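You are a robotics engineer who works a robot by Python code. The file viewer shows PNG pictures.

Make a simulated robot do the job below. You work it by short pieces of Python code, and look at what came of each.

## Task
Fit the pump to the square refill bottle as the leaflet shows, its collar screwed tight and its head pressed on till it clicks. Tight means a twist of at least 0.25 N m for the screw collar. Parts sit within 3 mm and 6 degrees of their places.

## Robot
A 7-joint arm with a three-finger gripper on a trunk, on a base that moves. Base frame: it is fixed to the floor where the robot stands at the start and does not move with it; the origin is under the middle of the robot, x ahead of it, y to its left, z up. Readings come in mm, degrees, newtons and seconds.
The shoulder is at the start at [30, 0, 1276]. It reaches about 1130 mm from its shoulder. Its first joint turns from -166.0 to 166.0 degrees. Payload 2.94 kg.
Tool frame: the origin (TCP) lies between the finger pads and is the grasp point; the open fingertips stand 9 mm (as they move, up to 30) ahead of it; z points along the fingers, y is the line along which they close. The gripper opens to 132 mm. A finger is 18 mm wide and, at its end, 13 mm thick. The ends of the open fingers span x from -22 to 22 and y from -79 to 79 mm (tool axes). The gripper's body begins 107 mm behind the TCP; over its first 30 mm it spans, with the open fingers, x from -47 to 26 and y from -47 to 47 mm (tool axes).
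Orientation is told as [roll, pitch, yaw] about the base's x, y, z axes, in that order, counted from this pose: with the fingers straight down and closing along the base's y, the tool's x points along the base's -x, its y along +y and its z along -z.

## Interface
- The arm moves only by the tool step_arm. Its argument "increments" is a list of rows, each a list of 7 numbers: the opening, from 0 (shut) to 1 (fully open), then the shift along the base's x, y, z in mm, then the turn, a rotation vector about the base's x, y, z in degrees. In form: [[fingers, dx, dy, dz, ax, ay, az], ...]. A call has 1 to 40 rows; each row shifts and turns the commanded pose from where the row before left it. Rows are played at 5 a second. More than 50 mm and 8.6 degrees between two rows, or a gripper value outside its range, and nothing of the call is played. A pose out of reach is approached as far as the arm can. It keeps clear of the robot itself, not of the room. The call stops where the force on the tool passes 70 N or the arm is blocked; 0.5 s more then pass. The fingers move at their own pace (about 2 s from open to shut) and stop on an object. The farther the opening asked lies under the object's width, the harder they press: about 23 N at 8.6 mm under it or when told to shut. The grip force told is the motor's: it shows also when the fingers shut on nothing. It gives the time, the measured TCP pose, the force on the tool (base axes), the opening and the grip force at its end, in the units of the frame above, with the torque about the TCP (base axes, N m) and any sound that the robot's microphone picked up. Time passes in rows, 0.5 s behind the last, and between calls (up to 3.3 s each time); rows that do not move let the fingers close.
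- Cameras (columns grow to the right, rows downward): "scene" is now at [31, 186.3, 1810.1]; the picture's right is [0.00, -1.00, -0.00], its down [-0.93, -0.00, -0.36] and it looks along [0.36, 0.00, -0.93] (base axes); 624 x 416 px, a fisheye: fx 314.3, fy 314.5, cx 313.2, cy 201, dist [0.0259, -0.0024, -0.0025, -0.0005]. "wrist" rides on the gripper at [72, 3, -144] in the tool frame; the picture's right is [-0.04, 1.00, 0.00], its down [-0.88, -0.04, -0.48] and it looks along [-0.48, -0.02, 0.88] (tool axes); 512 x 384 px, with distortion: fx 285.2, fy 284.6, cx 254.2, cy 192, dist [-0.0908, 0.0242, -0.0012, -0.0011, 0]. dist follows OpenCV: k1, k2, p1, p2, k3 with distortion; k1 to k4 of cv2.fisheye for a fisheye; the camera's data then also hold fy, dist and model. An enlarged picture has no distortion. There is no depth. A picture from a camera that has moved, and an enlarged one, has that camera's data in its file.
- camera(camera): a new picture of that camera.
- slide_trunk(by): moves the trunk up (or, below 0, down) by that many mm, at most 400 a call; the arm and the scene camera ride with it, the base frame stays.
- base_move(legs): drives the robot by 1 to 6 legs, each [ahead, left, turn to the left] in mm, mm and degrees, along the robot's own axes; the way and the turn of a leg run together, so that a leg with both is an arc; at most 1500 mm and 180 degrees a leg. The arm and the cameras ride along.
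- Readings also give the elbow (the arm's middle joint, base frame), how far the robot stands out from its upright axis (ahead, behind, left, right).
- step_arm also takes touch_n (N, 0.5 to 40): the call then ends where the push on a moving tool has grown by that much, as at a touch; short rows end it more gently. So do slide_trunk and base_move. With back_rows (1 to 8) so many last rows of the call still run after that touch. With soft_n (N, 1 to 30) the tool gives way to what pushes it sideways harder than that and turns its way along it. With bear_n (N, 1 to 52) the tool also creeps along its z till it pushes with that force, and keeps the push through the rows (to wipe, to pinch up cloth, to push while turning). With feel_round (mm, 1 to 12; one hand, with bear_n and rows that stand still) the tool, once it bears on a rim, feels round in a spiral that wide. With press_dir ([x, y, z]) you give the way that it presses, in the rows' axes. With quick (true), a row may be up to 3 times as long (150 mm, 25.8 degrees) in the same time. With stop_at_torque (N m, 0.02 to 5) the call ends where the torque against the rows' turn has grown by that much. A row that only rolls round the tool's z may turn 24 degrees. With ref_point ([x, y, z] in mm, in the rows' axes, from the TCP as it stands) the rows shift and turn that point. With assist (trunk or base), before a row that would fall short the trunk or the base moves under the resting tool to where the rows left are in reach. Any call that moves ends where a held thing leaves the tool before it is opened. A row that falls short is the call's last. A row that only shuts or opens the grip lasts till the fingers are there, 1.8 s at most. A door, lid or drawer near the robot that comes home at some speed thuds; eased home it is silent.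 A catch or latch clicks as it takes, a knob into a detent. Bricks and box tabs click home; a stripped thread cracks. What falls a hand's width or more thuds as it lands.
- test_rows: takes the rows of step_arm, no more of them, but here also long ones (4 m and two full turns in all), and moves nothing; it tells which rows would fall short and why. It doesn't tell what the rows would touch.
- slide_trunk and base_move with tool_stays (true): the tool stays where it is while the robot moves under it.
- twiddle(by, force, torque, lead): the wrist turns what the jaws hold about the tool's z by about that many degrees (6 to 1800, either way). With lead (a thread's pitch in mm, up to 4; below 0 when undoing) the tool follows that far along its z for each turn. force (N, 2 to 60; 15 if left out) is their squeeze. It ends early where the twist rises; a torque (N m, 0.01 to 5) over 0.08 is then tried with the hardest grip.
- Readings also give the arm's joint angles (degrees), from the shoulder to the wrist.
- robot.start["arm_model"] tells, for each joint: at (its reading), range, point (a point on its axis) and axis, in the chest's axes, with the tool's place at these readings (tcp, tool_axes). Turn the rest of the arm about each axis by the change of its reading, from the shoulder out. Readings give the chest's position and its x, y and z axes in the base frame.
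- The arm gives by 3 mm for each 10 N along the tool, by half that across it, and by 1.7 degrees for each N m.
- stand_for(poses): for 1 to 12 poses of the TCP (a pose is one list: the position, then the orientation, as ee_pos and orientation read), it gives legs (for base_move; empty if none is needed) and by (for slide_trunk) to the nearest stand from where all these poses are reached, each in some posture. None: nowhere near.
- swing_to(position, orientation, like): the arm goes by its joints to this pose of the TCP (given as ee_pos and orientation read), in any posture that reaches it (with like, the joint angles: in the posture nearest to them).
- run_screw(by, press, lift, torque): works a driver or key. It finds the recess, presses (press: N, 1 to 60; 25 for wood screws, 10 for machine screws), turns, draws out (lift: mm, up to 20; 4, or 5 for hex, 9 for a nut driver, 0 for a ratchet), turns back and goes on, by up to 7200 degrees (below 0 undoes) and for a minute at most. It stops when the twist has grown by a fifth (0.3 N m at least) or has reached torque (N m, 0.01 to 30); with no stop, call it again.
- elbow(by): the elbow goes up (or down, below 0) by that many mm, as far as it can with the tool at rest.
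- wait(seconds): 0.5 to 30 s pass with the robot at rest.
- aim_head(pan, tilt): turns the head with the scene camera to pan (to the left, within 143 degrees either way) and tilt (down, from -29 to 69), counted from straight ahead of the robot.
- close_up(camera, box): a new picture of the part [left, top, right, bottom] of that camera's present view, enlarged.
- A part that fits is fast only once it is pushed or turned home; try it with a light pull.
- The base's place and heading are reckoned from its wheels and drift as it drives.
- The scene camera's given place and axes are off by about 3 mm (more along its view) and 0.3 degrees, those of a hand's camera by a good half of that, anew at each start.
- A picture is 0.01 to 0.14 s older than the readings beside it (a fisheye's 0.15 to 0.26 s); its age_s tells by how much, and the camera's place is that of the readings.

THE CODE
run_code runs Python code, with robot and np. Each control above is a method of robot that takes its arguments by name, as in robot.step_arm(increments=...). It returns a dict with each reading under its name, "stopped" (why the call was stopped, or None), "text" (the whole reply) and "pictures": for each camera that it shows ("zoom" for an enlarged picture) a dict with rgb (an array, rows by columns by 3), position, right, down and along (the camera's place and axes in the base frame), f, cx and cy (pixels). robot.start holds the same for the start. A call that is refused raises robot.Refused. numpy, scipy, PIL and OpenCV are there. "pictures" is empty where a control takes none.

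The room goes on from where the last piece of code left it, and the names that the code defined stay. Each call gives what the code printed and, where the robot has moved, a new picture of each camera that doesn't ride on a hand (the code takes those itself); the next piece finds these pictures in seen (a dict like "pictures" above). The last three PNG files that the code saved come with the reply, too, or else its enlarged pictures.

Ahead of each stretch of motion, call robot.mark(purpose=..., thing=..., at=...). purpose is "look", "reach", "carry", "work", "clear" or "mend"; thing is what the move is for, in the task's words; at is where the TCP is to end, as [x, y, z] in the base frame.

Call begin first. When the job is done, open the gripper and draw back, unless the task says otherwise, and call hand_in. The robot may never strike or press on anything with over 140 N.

Request:
begin()

```text
The code runs in /workdir/runs/start0.
clock: 0.0
ee_pos: [333.4, -410.3, 1066.0]
orientation: [0.1, 0.2, -0.1]
force: [-0.6, -0.3, 0.5]
moment: [-0.02, -0.01, 0.04]
grip_width: 132.1
gripper_force: 0.0
joint angles: [53.6, 13.3, 25.6, 104.1, 0.1, 36.9, -53.7]
elbow: [162.4, -176.7, 1639.5]
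trunk travel left (down, up): [-339.0, 201.0]
robot x, y, heading: [0.4, -2.0, 0.1]
stands out: [398.0, 270.0, 270.0, 498.0]
chest position: [2.9, -3.0, 1274.6]
chest axes: [[1.0, 0.0, -0.0028], [0.0, 1.0, 0.0021], [0.0028, -0.0021, 1.0]]
head pan, tilt: [0.2, 68.8]
at 0 s; pictures: scene
```

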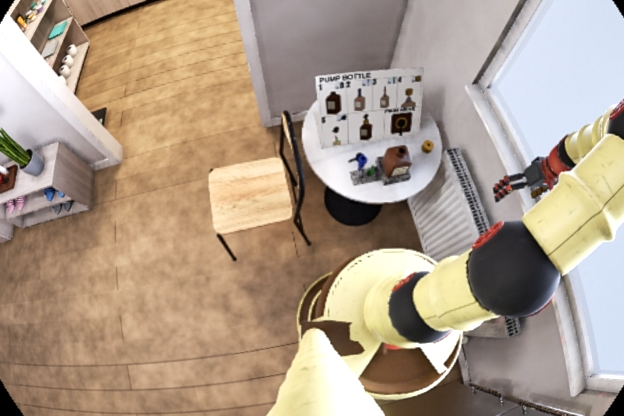

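```python
print(robot.start.keys())
print(robot.start['arm_model'])
from PIL import Image
def save(p,name,scale=1):
    im=Image.fromarray(p['rgb'])
    if scale!=1: im=im.resize((int(im.width*scale),int(im.height*scale)),Image.LANCZOS)
    im.save(name)
a=robot.close_up(camera='scene',box=[305,60,435,150])
print(a['text'])
za=a['pictures']['zoom']; print({k:(v if k!='rgb' else v.shape) for k,v in za.items()})
save(za,'a.png',1.5)
b=robot.close_up(camera='scene',box=[335,125,445,200])
zb=b['pictures']['zoom']; save(zb,'b.png',1.5)
print({k:(v if k!='rgb' else v.shape) for k,v in zb.items()})
```

```text
dict_keys(['stopped', 'text', 'clock', 'ee_pos', 'orientation', 'force', 'moment', 'grip_width', 'gripper_force', 'joint angles', 'elbow', 'trunk travel left (down, up)', 'robot x, y, heading', 'stands out', 'chest position', 'chest axes', 'head pan, tilt', 'pictures', 'arm_model'])
{'at': [53.63, 13.29, 25.58, 104.1, 0.06, 36.91, -53.68], 'range': [[-164.0, 164.0], [-84.0, 118.0], [-26.0, 95.0], [2.0, 147.0], [-164.0, 164.0], [-115.0, 115.0], [-172.0, 172.0]], 'point': [[26.9, 2.4, -176.9], [26.4, 2.7, 1.1], [56.3, -38.2, 218.9], [158.3, -176.9, 367.5], [225.3, -267.9, 287.5], [326.2, -404.5, 63.9], [326.5, -404.7, -6.1]], 'axis': [[0.0028, -0.0021, -1.0], [0.8052, 0.593, 0.001], [0.8052, 0.593, 0.001], [0.8052, 0.593, 0.001], [0.3593, -0.4866, -0.7963], [0.8057, 0.5923, 0.0016], [0.0045, -0.0034, -1.0]], 'slides': [False, False, False, False, False, False, False], 'tcp': [327.4, -405.4, -204.1], 'tool_axes': [[-1.0, 0.0, -0.0045], [0.0, 1.0, -0.0034], [0.0045, -0.0034, -1.0]]}
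4.29 times; it has an f, cx and cy of its own
{'position': array([  31. ,  186.3, 1810.1]), 'right': array([ 0.0042, -1.    , -0.0022]), 'down': array([-0.933 , -0.0032, -0.3597]), 'along': array([ 0.3597,  0.0035, -0.933 ]), 'f': 1346.9, 'cx': 37.1, 'cy': 761.3, 'age_s': 0.205, 'rgb': (624, 624, 3)}
{'position': array([  31. ,  186.3, 1810.1]), 'right': array([ 0.0042, -1.    , -0.0022]), 'down': array([-0.933 , -0.0032, -0.3597]), 'along': array([ 0.3597,  0.0035, -0.933 ]), 'f': 1629.7, 'cx': -113.0, 'cy': 526.6, 'age_s': 0.205, 'rgb': (624, 624, 3)}
at 0 s; pictures: a.png, b.png
```

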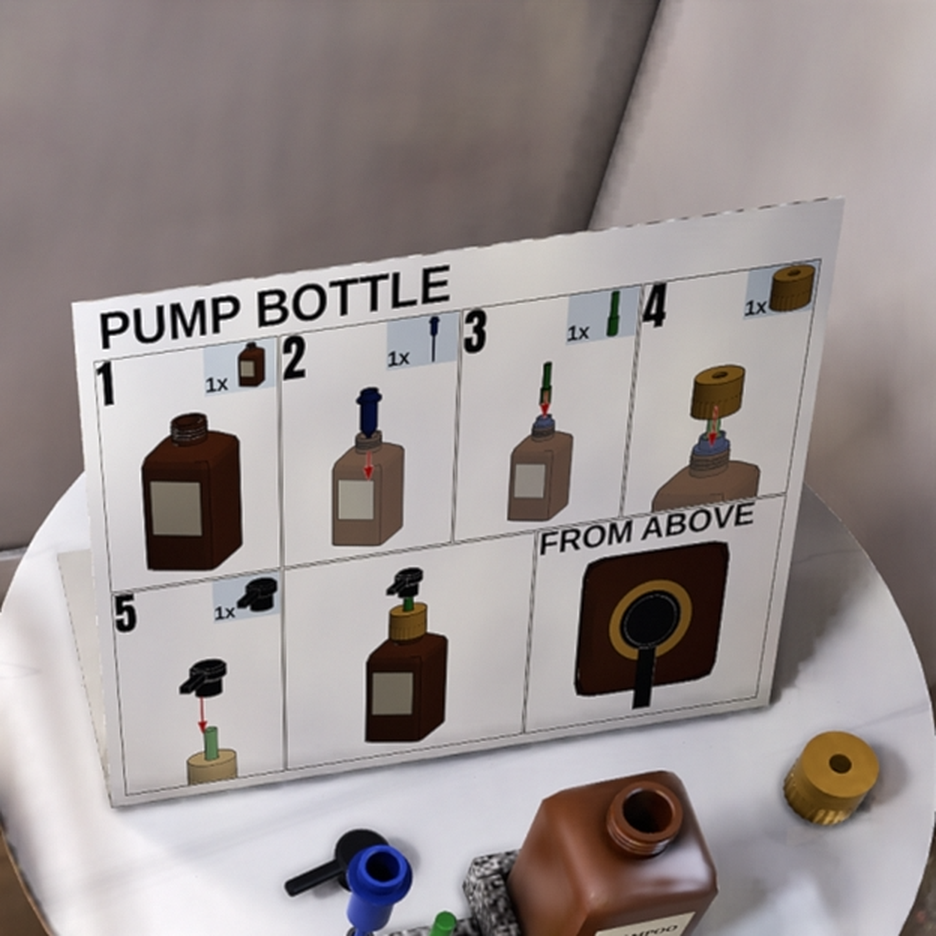

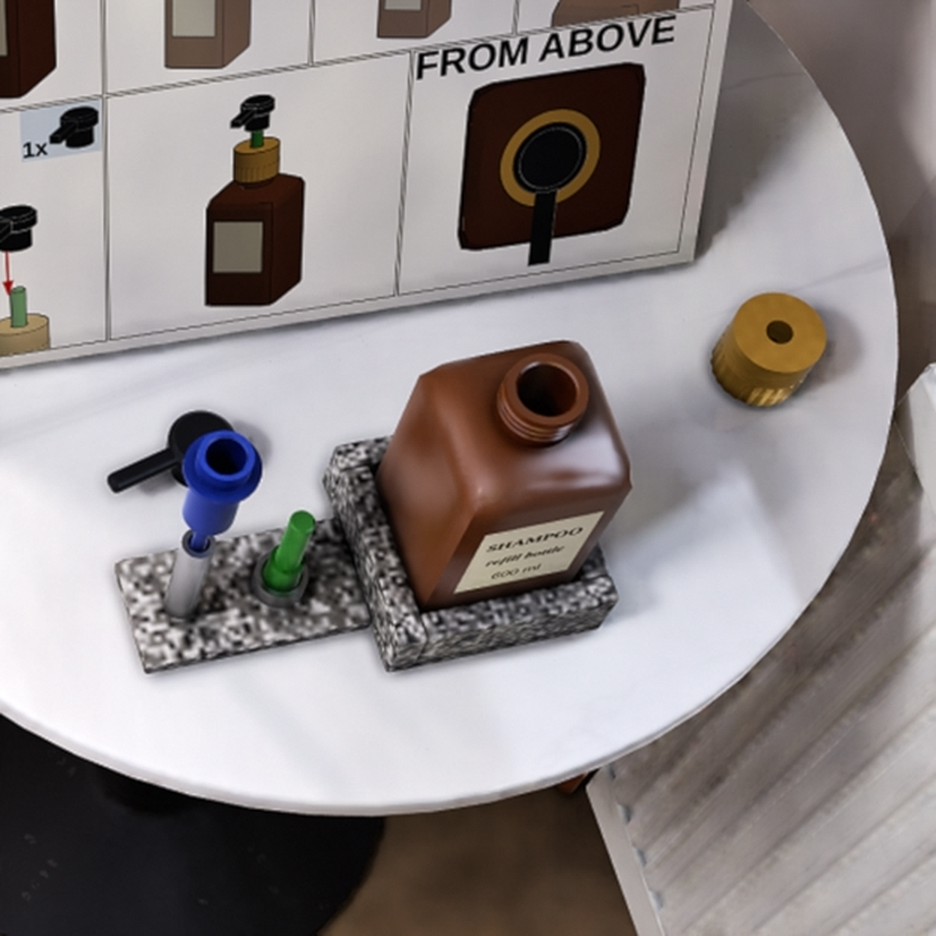

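```python
def zoom(box,name,cam='scene',scale=1.5):
    a=robot.close_up(camera=cam,box=box)
    z=a['pictures']['zoom']; save(z,name,scale)
    print(name,a['text'],{k:(v if k!='rgb' else v.shape) for k,v in z.items()})
    return z
z1=zoom([314,74,374,134],'a.png')
z2=zoom([366,66,426,126],'b.png')
z3=zoom([345,135,415,205],'c.png',scale=2)
```

```text
a.png 7.41 times; it has an f, cx and cy of its own {'position': array([  31. ,  186.3, 1810.1]), 'right': array([ 0.0042, -1.    , -0.0022]), 'down': array([-0.933 , -0.0032, -0.3597]), 'along': array([ 0.3597,  0.0035, -0.933 ]), 'f': 2327.8, 'cx': 68.5, 'cy': 1064.8, 'age_s': 0.205, 'rgb': (624, 624, 3)}
b.png 7.41 times; it has an f, cx and cy of its own {'position': array([  31. ,  186.3, 1810.1]), 'right': array([ 0.0042, -1.    , -0.0022]), 'down': array([-0.933 , -0.0032, -0.3597]), 'along': array([ 0.3597,  0.0035, -0.933 ]), 'f': 2327.8, 'cx': -352.2, 'cy': 1150.6, 'age_s': 0.205, 'rgb': (624, 624, 3)}
c.png 7.41 times; it has an f, cx and cy of its own {'position': array([  31. ,  186.3, 1810.1]), 'right': array([ 0.0042, -1.    , -0.0022]), 'down': array([-0.933 , -0.0032, -0.3597]), 'along': array([ 0.3597,  0.0035, -0.933 ]), 'f': 2327.8, 'cx': -201.4, 'cy': 552.6, 'age_s': 0.205, 'rgb': (624, 624, 3)}
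at 0 s; pictures: a.png, b.png, c.png
```

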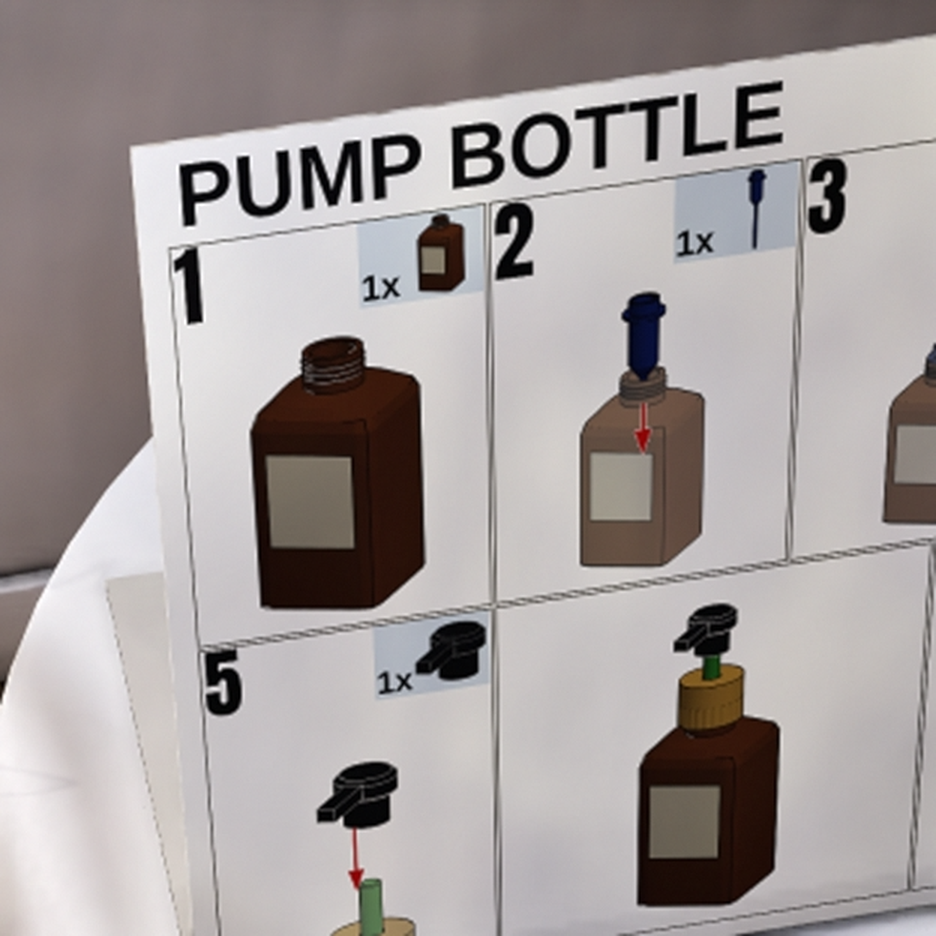

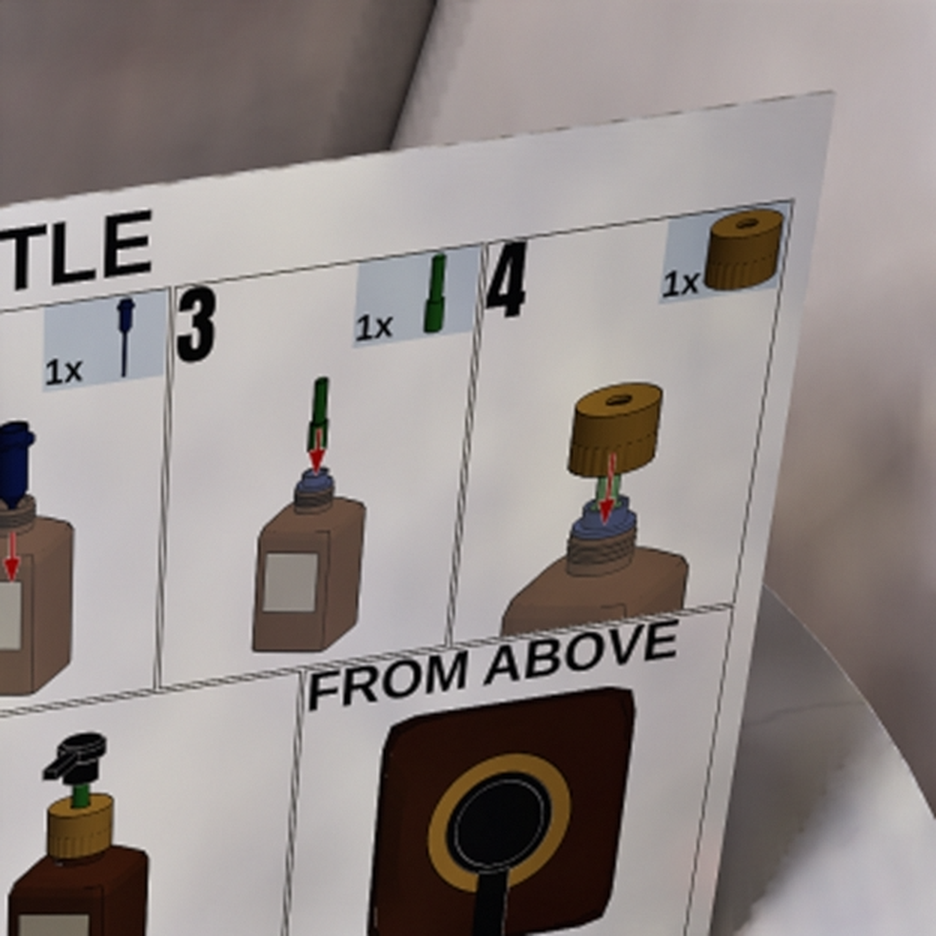

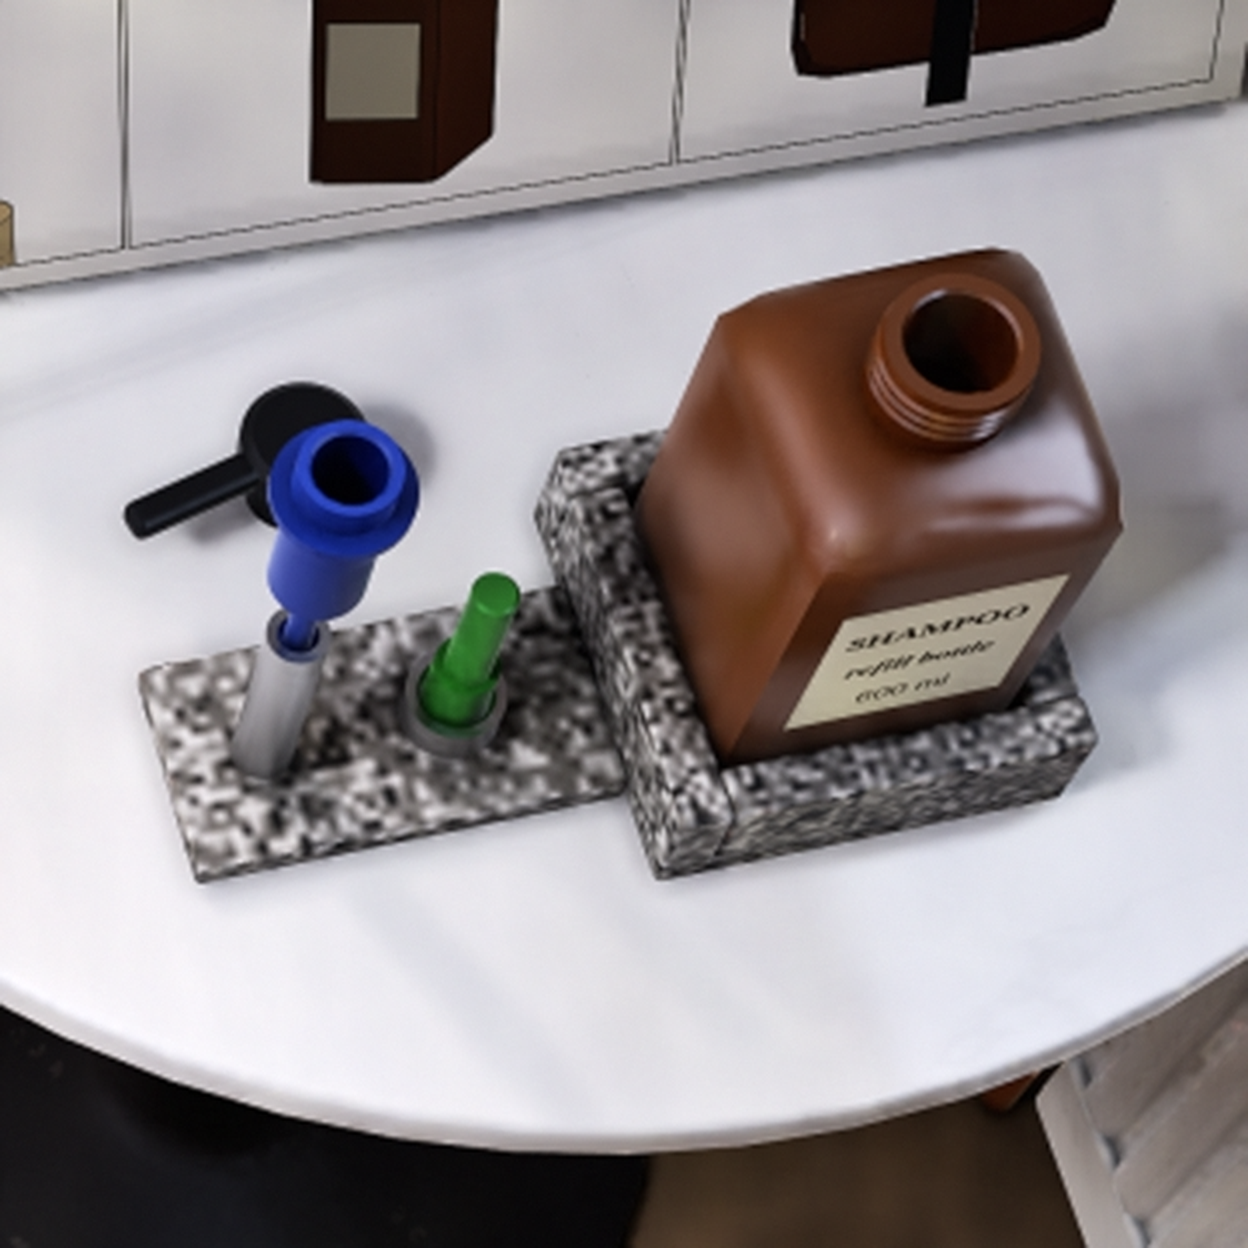

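```python
w=robot.camera(camera='wrist'); print(w['text']); W0=w['pictures']['wrist']; save(W0,'a.png',2)
print({k:(v if k!='rgb' else v.shape) for k,v in W0.items()})
S0=robot.start['pictures']['scene']; save(S0,'b.png',2)
print({k:(v if k!='rgb' else v.shape) for k,v in S0.items()})
```

```text
taken
{'position': array([ 261.1, -406.1, 1210. ]), 'right': array([ 0.0432,  0.9991, -0.    ]), 'down': array([ 0.8794, -0.0381,  0.4745]), 'along': array([ 0.4741, -0.0205, -0.8802]), 'f': 285.2, 'cx': 254.2, 'cy': 192.0, 'fy': 284.6, 'dist': array([-0.0908,  0.0242, -0.0012, -0.0011,  0.    ]), 'model': 'radial', 'age_s': 0.031, 'rgb': (384, 512, 3)}
{'position': array([  31. ,  186.3, 1810.1]), 'right': array([ 0.0042, -1.    , -0.0022]), 'down': array([-0.933 , -0.0032, -0.3597]), 'along': array([ 0.3597,  0.0035, -0.933 ]), 'f': 314.3, 'cx': 313.2, 'cy': 201.0, 'fy': 314.5, 'dist': array([ 0.0259, -0.0024, -0.0025, -0.0005]), 'model': 'fisheye', 'age_s': 0.205, 'rgb': (416, 624, 3)}
at 0 s; pictures: a.png, b.png
```

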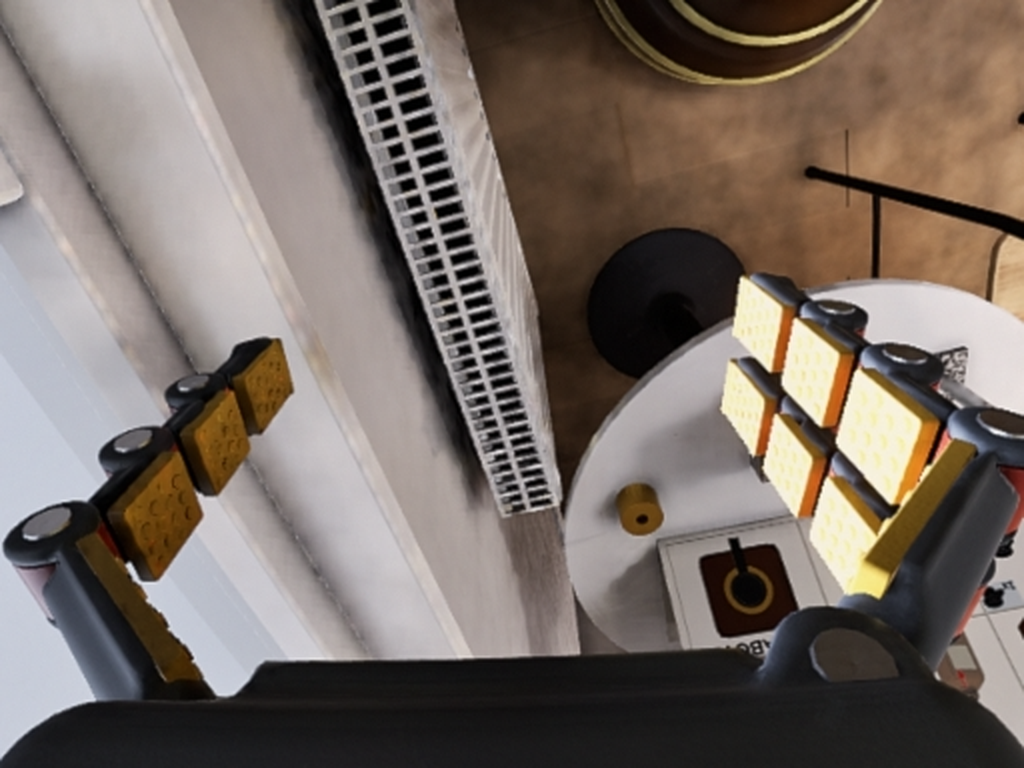

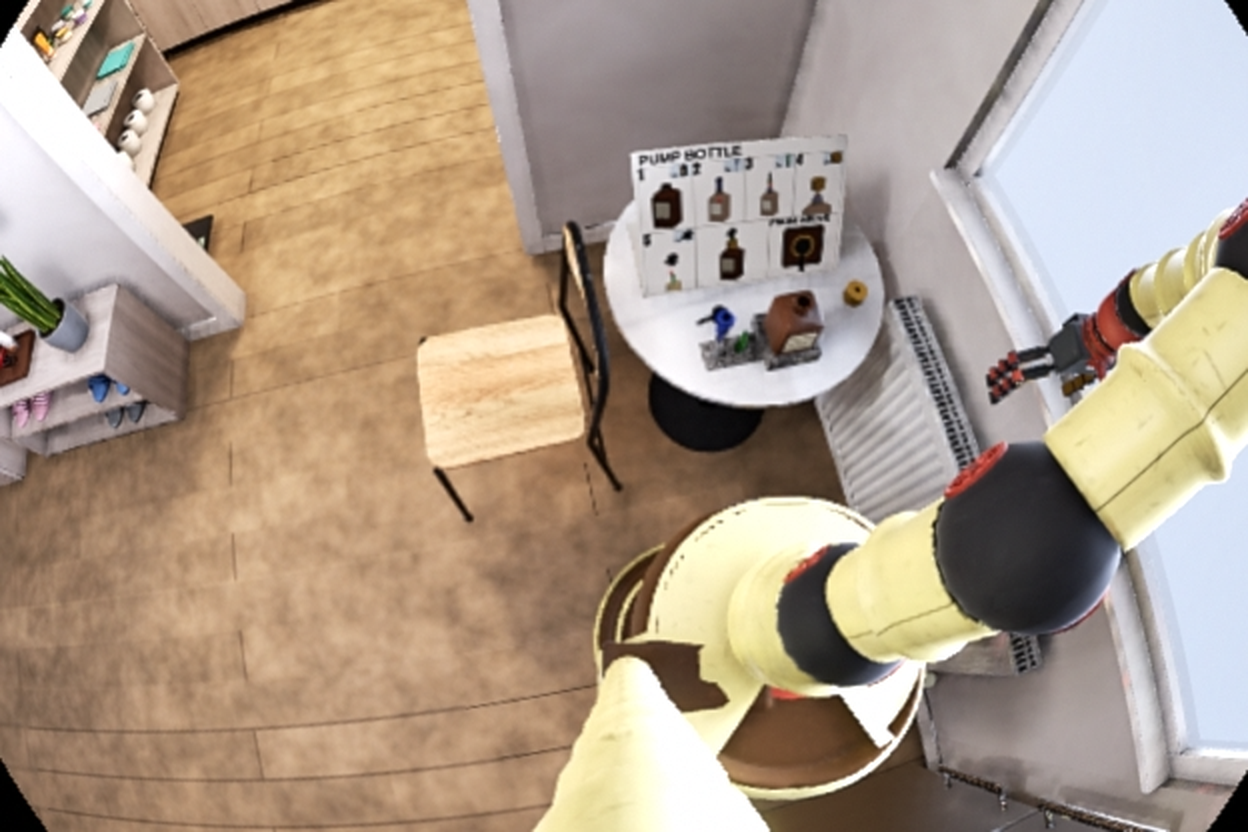

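```python
zw=zoom([290,220,370,300],'a.png',cam='wrist')
zs=zoom([395,120,445,170],'b.png')
zw2=zoom([432,140,512,220],'c.png',cam='wrist')
```

```text
a.png 4.60 times; it has an f, cx and cy of its own {'position': array([ 261.1, -406.1, 1210. ]), 'right': array([ 0.0432,  0.9991, -0.    ]), 'down': array([ 0.8794, -0.0381,  0.4745]), 'along': array([ 0.4741, -0.0205, -0.8802]), 'f': 1313.0, 'cx': -101.5, 'cy': -129.8, 'age_s': 0.031, 'rgb': (384, 512, 3)}
b.png 7.41 times; it has an f, cx and cy of its own {'position': array([  31. ,  186.3, 1810.1]), 'right': array([ 0.0042, -1.    , -0.0022]), 'down': array([-0.933 , -0.0032, -0.3597]), 'along': array([ 0.3597,  0.0035, -0.933 ]), 'f': 2327.8, 'cx': -526.4, 'cy': 753.3, 'age_s': 0.205, 'rgb': (624, 624, 3)}
c.png 4.47 times; it has an f, cx and cy of its own {'position': array([ 261.1, -406.1, 1210. ]), 'right': array([ 0.0432,  0.9991, -0.    ]), 'down': array([ 0.8794, -0.0381,  0.4745]), 'along': array([ 0.4741, -0.0205, -0.8802]), 'f': 1274.8, 'cx': -766.7, 'cy': 248.1, 'age_s': 0.031, 'rgb': (384, 512, 3)}
at 0 s; pictures: a.png, b.png, c.png
```

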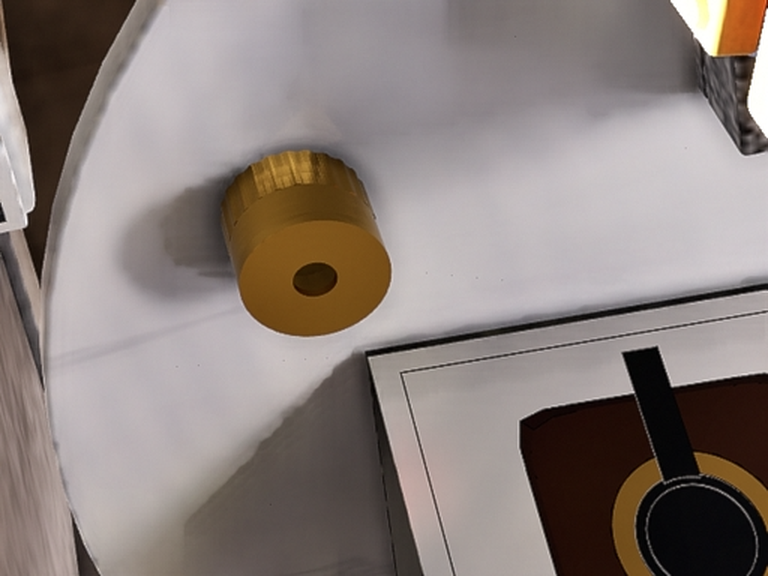

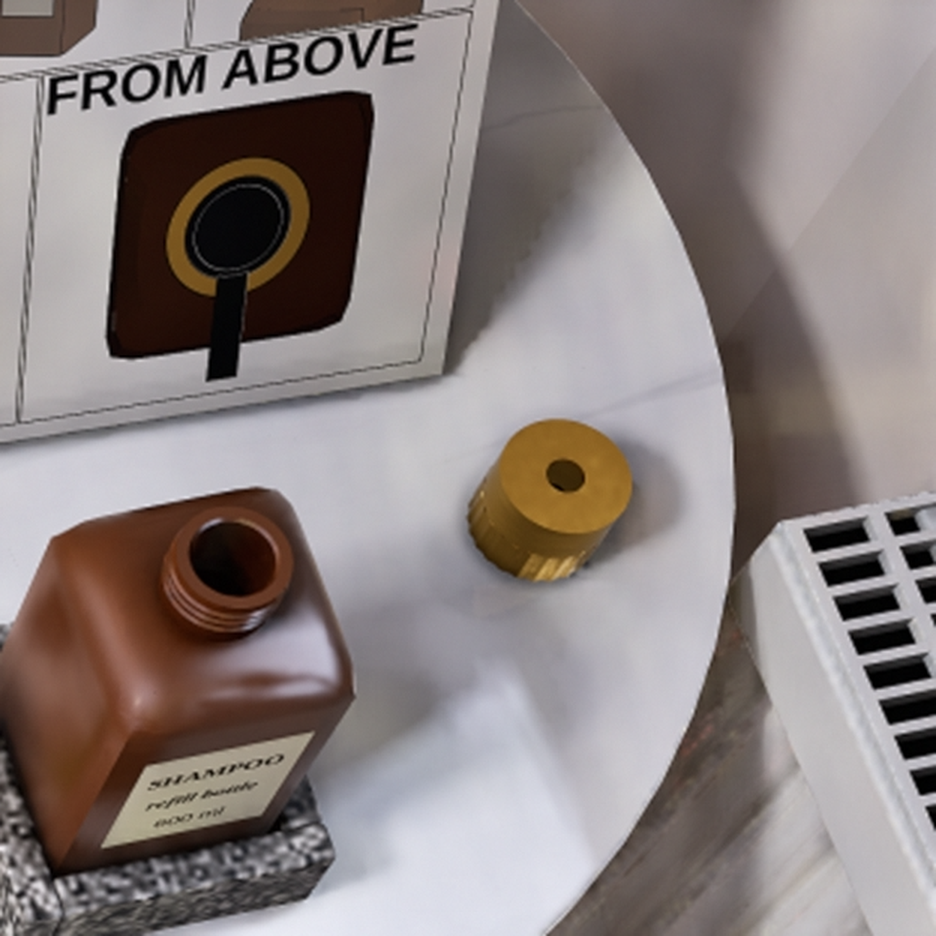

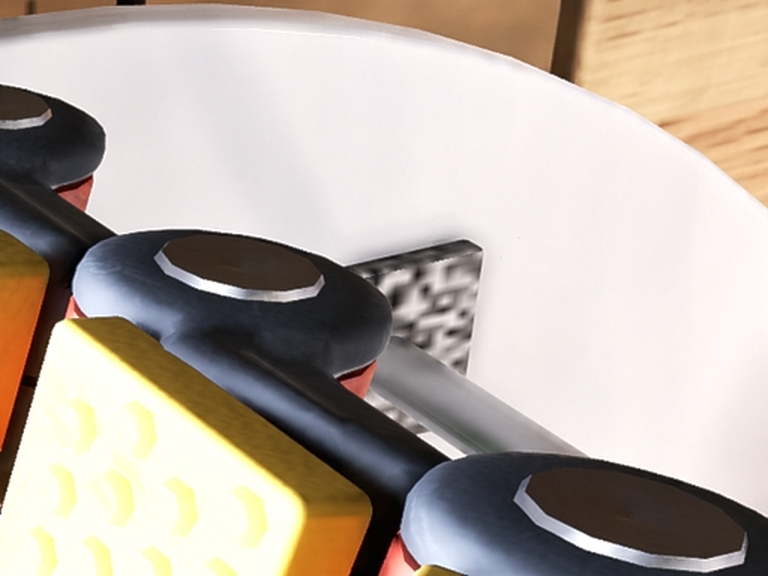

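```python
import cv2
np.set_printoptions(precision=2,suppress=True)
def ray(p,u,v,s=1.0):
    # u,v in a picture shown at scale s
    u=(u+0.5)/s-0.5; v=(v+0.5)/s-0.5
    fy=p.get('fy',p['f'])
    if 'dist' in p:
        K=np.array([[p['f'],0,p['cx']],[0,fy,p['cy']],[0,0,1.]])
        pt=np.array([[[u,v]]],float)
        if p['model']=='fisheye': x,y=cv2.fisheye.undistortPoints(pt,K,np.array(p['dist'],float))[0,0]
        else: x,y=cv2.undistortPoints(pt,K,np.array(p['dist'],float))[0,0]
    else:
        x=(u-p['cx'])/p['f']; y=(v-p['cy'])/fy
    d=x*p['right']+y*p['down']+p['along']
    return np.array(p['position'],float),d/np.linalg.norm(d)
def proj(p,P,s=1.0):
    P=np.atleast_2d(np.array(P,float))-p['position']
    c=np.stack([P@p['right'],P@p['down'],P@p['along']],1)
    fy=p.get('fy',p['f'])
    K=np.array([[p['f'],0,p['cx']],[0,fy,p['cy']],[0,0,1.]])
    if 'dist' in p:
        if p['model']=='fisheye': uv=cv2.fisheye.projectPoints(c[None],np.zeros(3),np.zeros(3),K,np.array(p['dist'],float))[0].reshape(-1,2)
        else: uv=cv2.projectPoints(c,np.zeros(3),np.zeros(3),K,np.array(p['dist'],float))[0].reshape(-1,2)
    else:
        uv=np.stack([p['f']*c[:,0]/c[:,2]+p['cx'],fy*c[:,1]/c[:,2]+p['cy']],1)
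    return (uv+0.5)*s-0.5
def tri(*rays):
    A=np.zeros((3,3));b=np.zeros(3)
    for o,d in rays:
        M=np.eye(3)-np.outer(d,d);A+=M;b+=M@o
    X=np.linalg.solve(A,b)
    return X,np.array([np.linalg.norm(np.cross(X-o,d)) for o,d in rays])
def onz(r,z):
    o,d=r; return o+d*(z-o[2])/d[2]
print('collar hole',tri(ray(zw,315,279,1.5),ray(zs,565.5,475.5,1.5)))
print('leaflet inner corner',tri(ray(zw,401,373,1.5),ray(zs,420,360,1.5)))
print('leaflet corner',tri(ray(zw,367,356,1.5),ray(zs,442,373,1.5)))
print('spout tip drawing',tri(ray(zw,623,353,1.5),ray(zs,237,377,1.5)))
print('plate corner',tri(ray(zw2,482,249,1.5),ray(z3,197,876,2)))
```

```text
collar hole (array([ 683.93, -281.92,  749.16]), array([3.37, 3.37]))
leaflet inner corner (array([ 745.16, -245.06,  728.  ]), array([3.44, 3.44]))
leaflet corner (array([ 743.75, -254.9 ,  721.48]), array([3.63, 3.63]))
spout tip drawing (array([ 733.38, -176.02,  734.38]), array([3.58, 3.58]))
plate corner (array([507.25,  38.67, 726.14]), array([4.36, 4.36]))
at 0 s; pictures: none, as the robot has not moved
```

```python
def height_over(r,xy):
    o,d=r; t=np.dot(np.array(xy)-o[:2],d[:2])/np.dot(d[:2],d[:2]); P=o+t*d; return P
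pb=onz(ray(z3,262,752,2),724); print('tube base',pb)
print('blue top',height_over(ray(z3,350,470,2),pb[:2]))
print('holder top',height_over(ray(z3,298,632,2),pb[:2]))
pg=onz(ray(z3,450,718,2),724); print('green base',pg)
print('green top',height_over(ray(z3,496,593,2),pg[:2]))
c1=onz(ray(z3,659,878,2),718);c2=onz(ray(z3,1060,797,2),718);c3=onz(ray(z3,533,517,2),718)
print(c1,c2,c3,(c2+c3)/2, np.degrees(np.arctan2(*(c3-c1)[[1,0]])),np.degrees(np.arctan2(*(c2-c1)[[1,0]])))
nk=height_over(ray(z3,961,341,2),((c2+c3)/2)[:2]);print('neck top',nk)
def size(p,P,px,s): return px/s*np.dot(P-p['position'],p['along'])/p['f']
print('neck OD',size(z3,nk,160,2),'ID',size(z3,nk,116,2))
bt=height_over(ray(z3,350,470,2),pb[:2])
print('blue flange',size(z3,bt,150,2),'top',size(z3,bt,110,2),'bore',size(z3,bt,79,2),'barrel',size(z3,bt,104,2))
gt=height_over(ray(z3,496,593,2),pg[:2])
print('green',size(z3,gt,50,2),size(z3,gt,72,2))
print('head',onz(ray(z3,300,437,2),742),onz(ray(z3,130,517,2),738),size(z3,onz(ray(z3,300,437,2),742),125,2))
print('collar',size(zs,np.array([683.9,-281.9,749]),132,1.5),size(zs,np.array([683.9,-281.9,749]),38,1.5))
print('leaflet bottom',onz(ray(za,112,806,1.5),720),onz(ray(za,768,705,1.5),720))
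for z in (900,950,1000): print('leaflet top',onz(ray(za,72,303,1.5),z),onz(ray(za,843,198,1.5),z))
print(robot.start['text'])
```

```text
tube base [547.9   19.73 724.  ]
blue top [547.76  19.28 873.32]
holder top [547.94  19.84 791.88]
green base [557.75 -29.25 724.  ]
green top [557.94 -28.79 793.42]
[515.45 -81.15 718.  ] [ 538.6  -186.26  718.  ] [619.53 -55.98 718.  ] [ 579.07 -121.12  718.  ] 13.595354238134103 -77.57850645129672
neck top [ 578.89 -121.44  878.2 ]
neck OD 36.61677784670026 ID 26.54716393885769
blue flange 34.1300610677937 top 25.02871144971538 bore 17.975165495704683 barrel 23.663509007003633
green 12.214841725044948 17.589372084064724
head [629.88   8.35 742.  ] [608.44  52.94 738.  ] 32.52346259862385
collar 46.24236800412406 13.312196849672077
leaflet bottom [674.01 156.67 720.  ] [ 748.12 -257.25  720.  ]
leaflet top [898.9  182.65 900.  ] [ 978.68 -270.79  900.  ]
leaflet top [851.22 182.85 950.  ] [ 926.61 -245.68  950.  ]
leaflet top [ 803.54  183.05 1000.  ] [ 874.55 -220.56 1000.  ]
clock: 0.0
ee_pos: [333.4, -410.3, 1066.0]
orientation: [0.1, 0.2, -0.1]
force: [-0.6, -0.3, 0.5]
moment: [-0.02, -0.01, 0.04]
grip_width: 132.1
gripper_force: 0.0
joint angles: [53.6, 13.3, 25.6, 104.1, 0.1, 36.9, -53.7]
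elbow: [162.4, -176.7, 1639.5]
trunk travel left (down, up): [-339.0, 201.0]
robot x, y, heading: [0.4, -2.0, 0.1]
stands out: [398.0, 270.0, 270.0, 498.0]
chest position: [2.9, -3.0, 1274.6]
chest axes: [[1.0, 0.0, -0.0028], [0.0, 1.0, 0.0021], [0.0028, -0.0021, 1.0]]
head pan, tilt: [0.2, 68.8]
at 0 s; pictures: none, as the robot has not moved
```

```python
from scipy.spatial.transform import Rotation as Rot
R0=np.array([[-1,0,0],[0,1,0],[0,0,-1.]])
def Rtool(o): return Rot.from_euler('xyz',o,degrees=True).as_matrix()@R0
st=robot.start
def tool2base(st,P): return np.array(st['ee_pos'])+np.atleast_2d(P)@Rtool(st['orientation']).T
def base2tool(st,P): return (np.atleast_2d(P)-np.array(st['ee_pos']))@Rtool(st['orientation'])
def draw(p,pts,name,s=2,col=(0,255,0),r=2):
    im=np.array(Image.fromarray(p['rgb']).resize((int(p['rgb'].shape[1]*s),int(p['rgb'].shape[0]*s)),Image.LANCZOS))
    for u,v in proj(p,pts,s):
        if abs(u)<5000 and abs(v)<5000: cv2.circle(im,(int(round(u)),int(round(v))),r,col,-1)
    Image.fromarray(im).save(name)
f1=zoom([50,155,170,275],'a.png',cam='wrist')
f2=zoom([340,125,460,245],'b.png',cam='wrist')
f3=zoom([485,145,565,225],'c.png')
pts=tool2base(st,[[9,-66,9],[-9,-66,9],[9,-66,-9],[-9,-66,-9],[22,66,9],[4,66,9],[-4,66,9],[-22,66,9],[22,66,-9],[4,66,-9],[-4,66,-9],[-22,66,-9],[22,79,9],[-22,79,9],[9,-79,9]])
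draw(f1,pts,'a.png',r=3);draw(f2,pts,'b.png',r=3);draw(f3,pts,'c.png',1.5,r=3)
print(base2tool(st,W0['position']))
```

```text
a.png 3.04 times; it has an f, cx and cy of its own {'position': array([ 261.1, -406.1, 1210. ]), 'right': array([ 0.04,  1.  , -0.  ]), 'down': array([ 0.88, -0.04,  0.47]), 'along': array([ 0.47, -0.02, -0.88]), 'f': 868.2, 'cx': 711.3, 'cy': 117.2, 'age_s': 0.031, 'rgb': (384, 512, 3)}
b.png 3.04 times; it has an f, cx and cy of its own {'position': array([ 261.1, -406.1, 1210. ]), 'right': array([ 0.04,  1.  , -0.  ]), 'down': array([ 0.88, -0.04,  0.47]), 'along': array([ 0.47, -0.02, -0.88]), 'f': 866.4, 'cx': -204.7, 'cy': 213.7, 'age_s': 0.031, 'rgb': (384, 512, 3)}
c.png 4.74 times; it has an f, cx and cy of its own {'position': array([  31. ,  186.3, 1810.1]), 'right': array([ 0., -1., -0.]), 'down': array([-0.93, -0.  , -0.36]), 'along': array([ 0.36,  0.  , -0.93]), 'f': 1490.6, 'cx': -899.9, 'cy': 409.4, 'age_s': 0.205, 'rgb': (624, 624, 3)}
[[  72.81    4.32 -143.74]]
at 0 s; pictures: a.png, b.png, c.png
```

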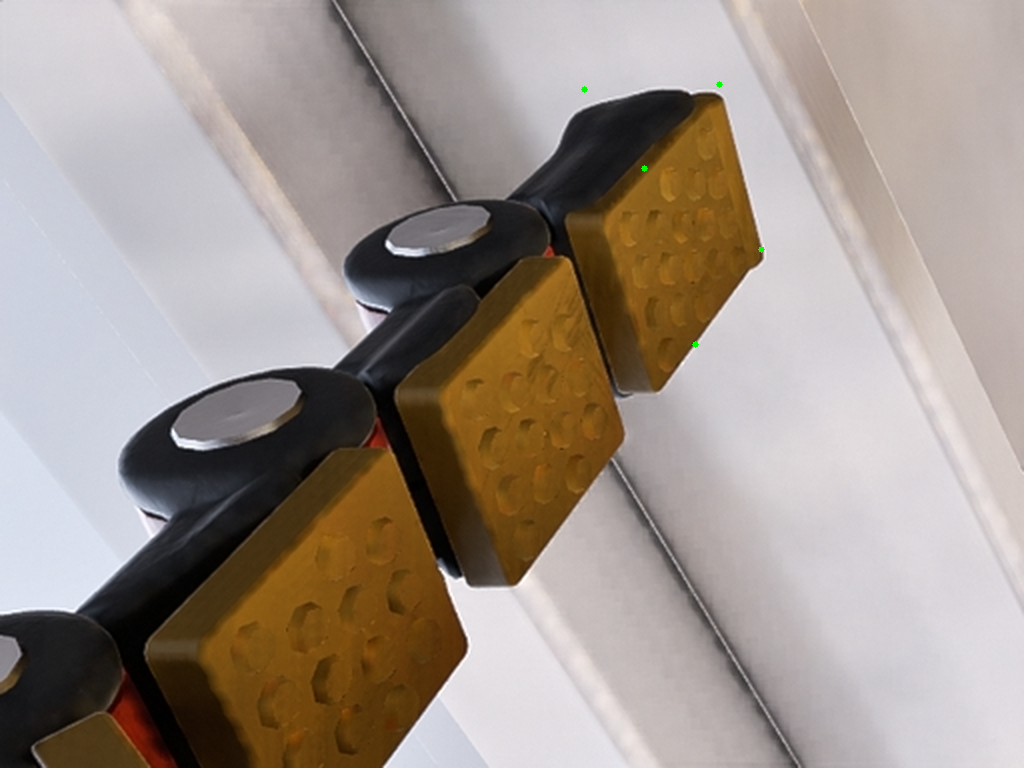

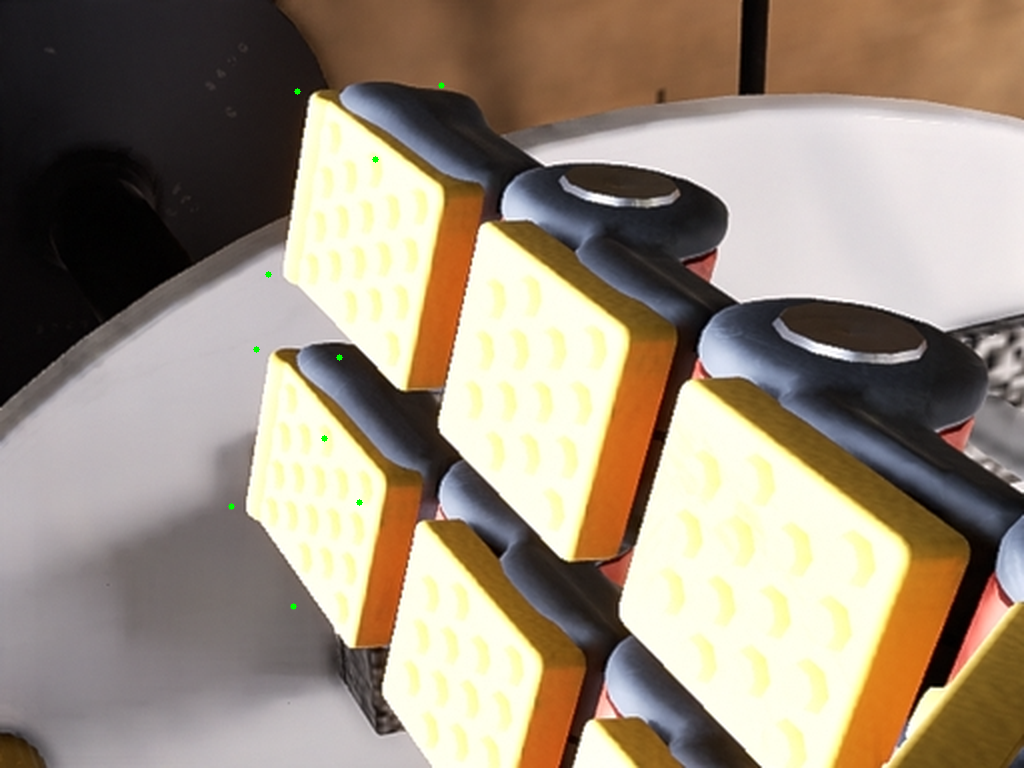

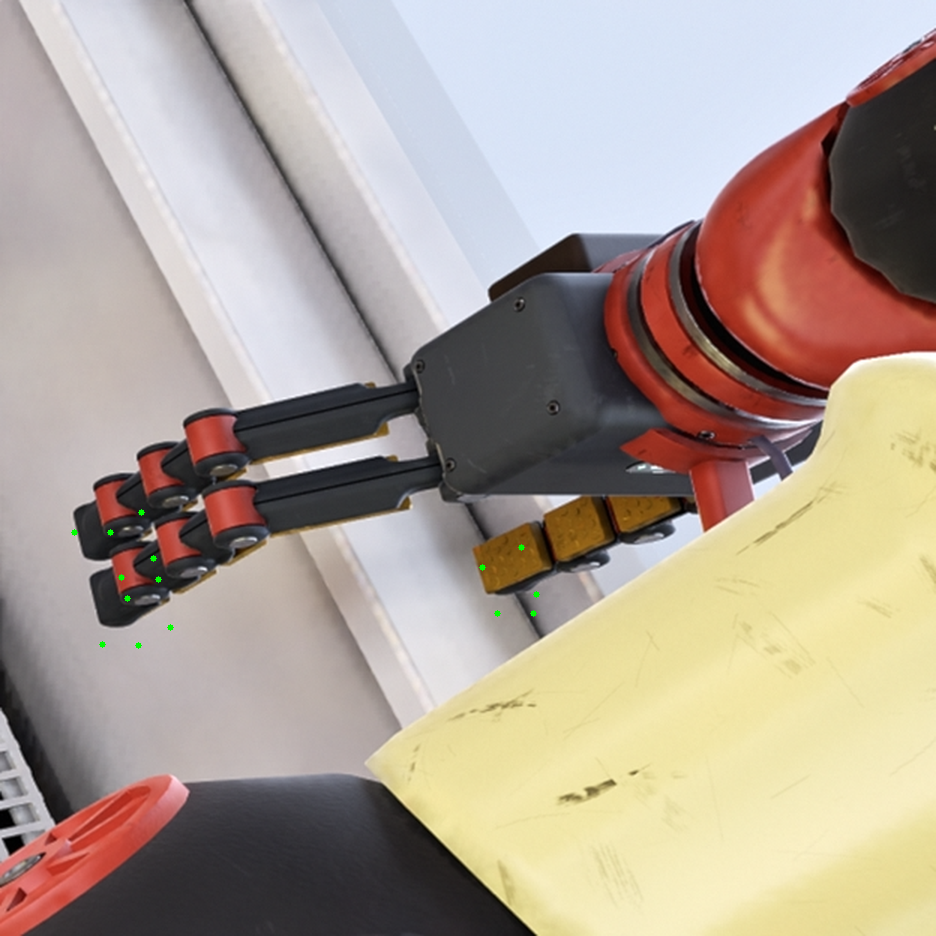

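```python
LOG=[]
cur=robot.start
cmd={'p':np.array(cur['ee_pos'],float),'R':Rot.identity(),'g':1.0}
def show(r):
    global cur
    cur=r; LOG.append(r)
    keys=['clock','ee_pos','orientation','force','moment','grip_width','gripper_force','joint angles','stopped']
    print({k:r.get(k) for k in keys})
    skip=('clock','ee_pos','orientation','force:','moment','grip_width','gripper_force','joint angles','elbow','trunk travel','robot x','stands out','chest','head pan')
    for l in r['text'].split('\n'):
        if not l.startswith(skip): print('  >',l)
def path_rows(pts,yaw=None,g=None,vmax=40,wmax=7.5,R=None,gspan=(0,1),rspan=(0,1),nmin=2):
    # smooth path (Bezier) from the commanded pose through control points pts
    P=np.vstack([cmd['p']]+[np.array(p,float) for p in pts])
    from math import comb
    t=np.linspace(0,1,400);n=len(P)-1
    C=sum(comb(n,i)*((1-t)**(n-i)*t**i)[:,None]*P[i] for i in range(n+1))
    s=np.r_[0,np.cumsum(np.linalg.norm(np.diff(C,axis=0),axis=1))];L=s[-1]
    R1=R if R is not None else (cmd['R'] if yaw is None else Rot.from_euler('z',yaw,degrees=True))
    rv=(R1*cmd['R'].inv()).as_rotvec(degrees=True)
    N=max(nmin,int(np.ceil(1.3*max(L/vmax,np.linalg.norm(rv)/wmax/(rspan[1]-rspan[0])))))
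    u=np.linspace(0,1,N+1); e=0.45*u+0.55*(3*u**2-2*u**3)
    Q=np.stack([np.interp(e*L,s,C[:,k]) for k in range(3)],1) if L>1e-9 else np.repeat(P[:1],N+1,0)
    er=np.clip((e-rspan[0])/(rspan[1]-rspan[0]),0,1)
    g1=cmd['g'] if g is None else g
    rows=[]
    for i in range(N):
        gi=g1 if e[i+1]>=gspan[0] else cmd['g']
        rows.append([float(gi)]+[float(x) for x in Q[i+1]-Q[i]]+[float(x) for x in rv*(er[i+1]-er[i])])
    return rows
def play(rows,**kw):
    r=robot.step_arm(increments=rows,**kw)
    for row in rows:
        cmd['p']=cmd['p']+np.array(row[1:4]); cmd['R']=Rot.from_rotvec(row[4:7],degrees=True)*cmd['R']; cmd['g']=row[0]
    show(r)
    if r['stopped']: cmd['p']=np.array(r['ee_pos'],float)
    print('cmd',cmd['p'],cmd['R'].as_euler('xyz',degrees=True))
    return r
rows=path_rows([[480,-260,1040],[530,-120,1010]],g=50/132)
print(len(rows),robot.test_rows(increments=rows)['text'])
print(robot.stand_for(poses=[[540,19,890,0,0,0],[571,-121,1080,0,0,0],[622,8,750,0,0,-64],[680,-282,760,0,0,0],[550,-29,800,0,0,0]])['text'])
```

```text
12 every row is in reach
legs: [[75.0, 0.0, 0.0]]
by: 0.0
at 0 s; pictures: scene
```

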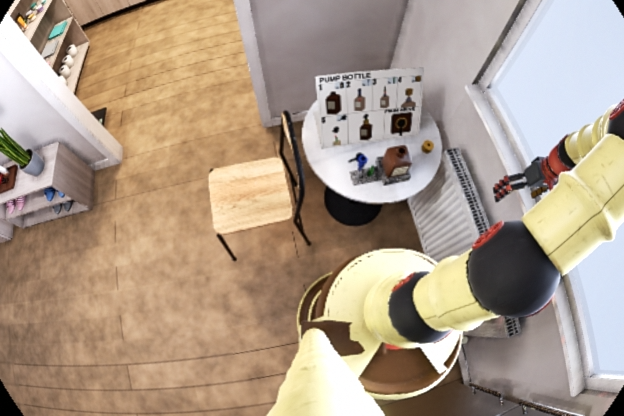

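```python
for P in [[540,19,890,0,0,0],[571,-121,1080,0,0,0],[622,8,750,0,0,-64],[680,-282,760,0,0,0],[680,-282,750,0,0,0],[680,-282,1000,0,0,0],[550,-29,800,0,0,0]]:
    d=np.array(P[:3])-cmd['p']
    print(P,robot.stand_for(poses=[P])['text'].replace('\n',' '),'|',robot.test_rows(increments=[[1,*map(float,d),0,0,P[5]]])['text'])
```

```text
[540, 19, 890, 0, 0, 0] legs: [] by: 0.0 | every row is in reach
[571, -121, 1080, 0, 0, 0] legs: [] by: 0.0 | every row is in reach
[622, 8, 750, 0, 0, -64] legs: [] by: 0.0 | every row is in reach
[680, -282, 760, 0, 0, 0] legs: [[75.0, 0.0, 0.0]] by: 0.0 | every row is in reach
[680, -282, 750, 0, 0, 0] legs: [[75.0, 0.0, 0.0]] by: 0.0 | every row is in reach
[680, -282, 1000, 0, 0, 0] legs: [[0.0, -75.0, 0.0]] by: 0.0 | every row is in reach
[550, -29, 800, 0, 0, 0] legs: [] by: 0.0 | every row is in reach
at 0 s; pictures: scene
```

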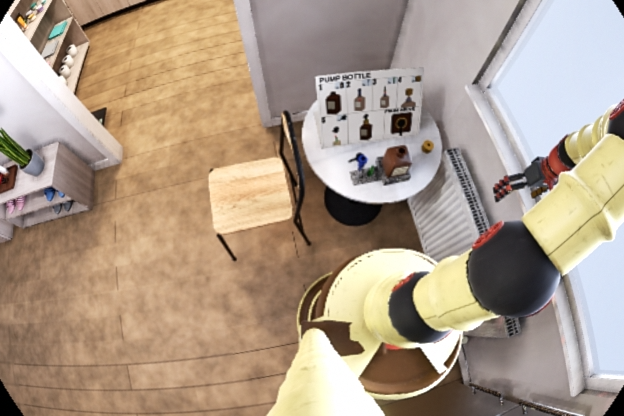

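```python
robot.mark(purpose='reach',thing='pump body (blue)',at=[540,19,892])
r=play(rows); st1=r
W1=robot.camera(camera='wrist')['pictures']['wrist']; save(W1,'a.png',2)
print({k:(v if k!='rgb' else v.shape) for k,v in W1.items()}, base2tool(r,W1['position']))
```

```text
{'clock': 3.5, 'ee_pos': [530.0, -117.4, 1011.6], 'orientation': [0.1, 0.3, 0.0], 'force': [0.1, 0.3, -0.3], 'moment': [0.0, 0.02, -0.02], 'grip_width': 49.5, 'gripper_force': 0.1, 'joint angles': [13.4, 17.5, 28.9, 101.9, 0.0, 31.5, -13.5], 'stopped': None}
  > joints allow a turn about the tool's z of: [180.0, -150.0]
cmd [ 530. -120. 1010.] [0. 0. 0.]
{'position': array([ 458.9, -114.6, 1155. ]), 'right': array([ 0.04,  1.  , -0.  ]), 'down': array([ 0.88, -0.04,  0.47]), 'along': array([ 0.47, -0.02, -0.88]), 'f': 285.2, 'cx': 254.2, 'cy': 192.0, 'fy': 284.6, 'dist': array([-0.09,  0.02, -0.  , -0.  ,  0.  ]), 'model': 'radial', 'age_s': 0.024, 'rgb': (384, 512, 3)} [[  71.85    3.05 -143.02]]
at 4 s; pictures: scene, a.png
```

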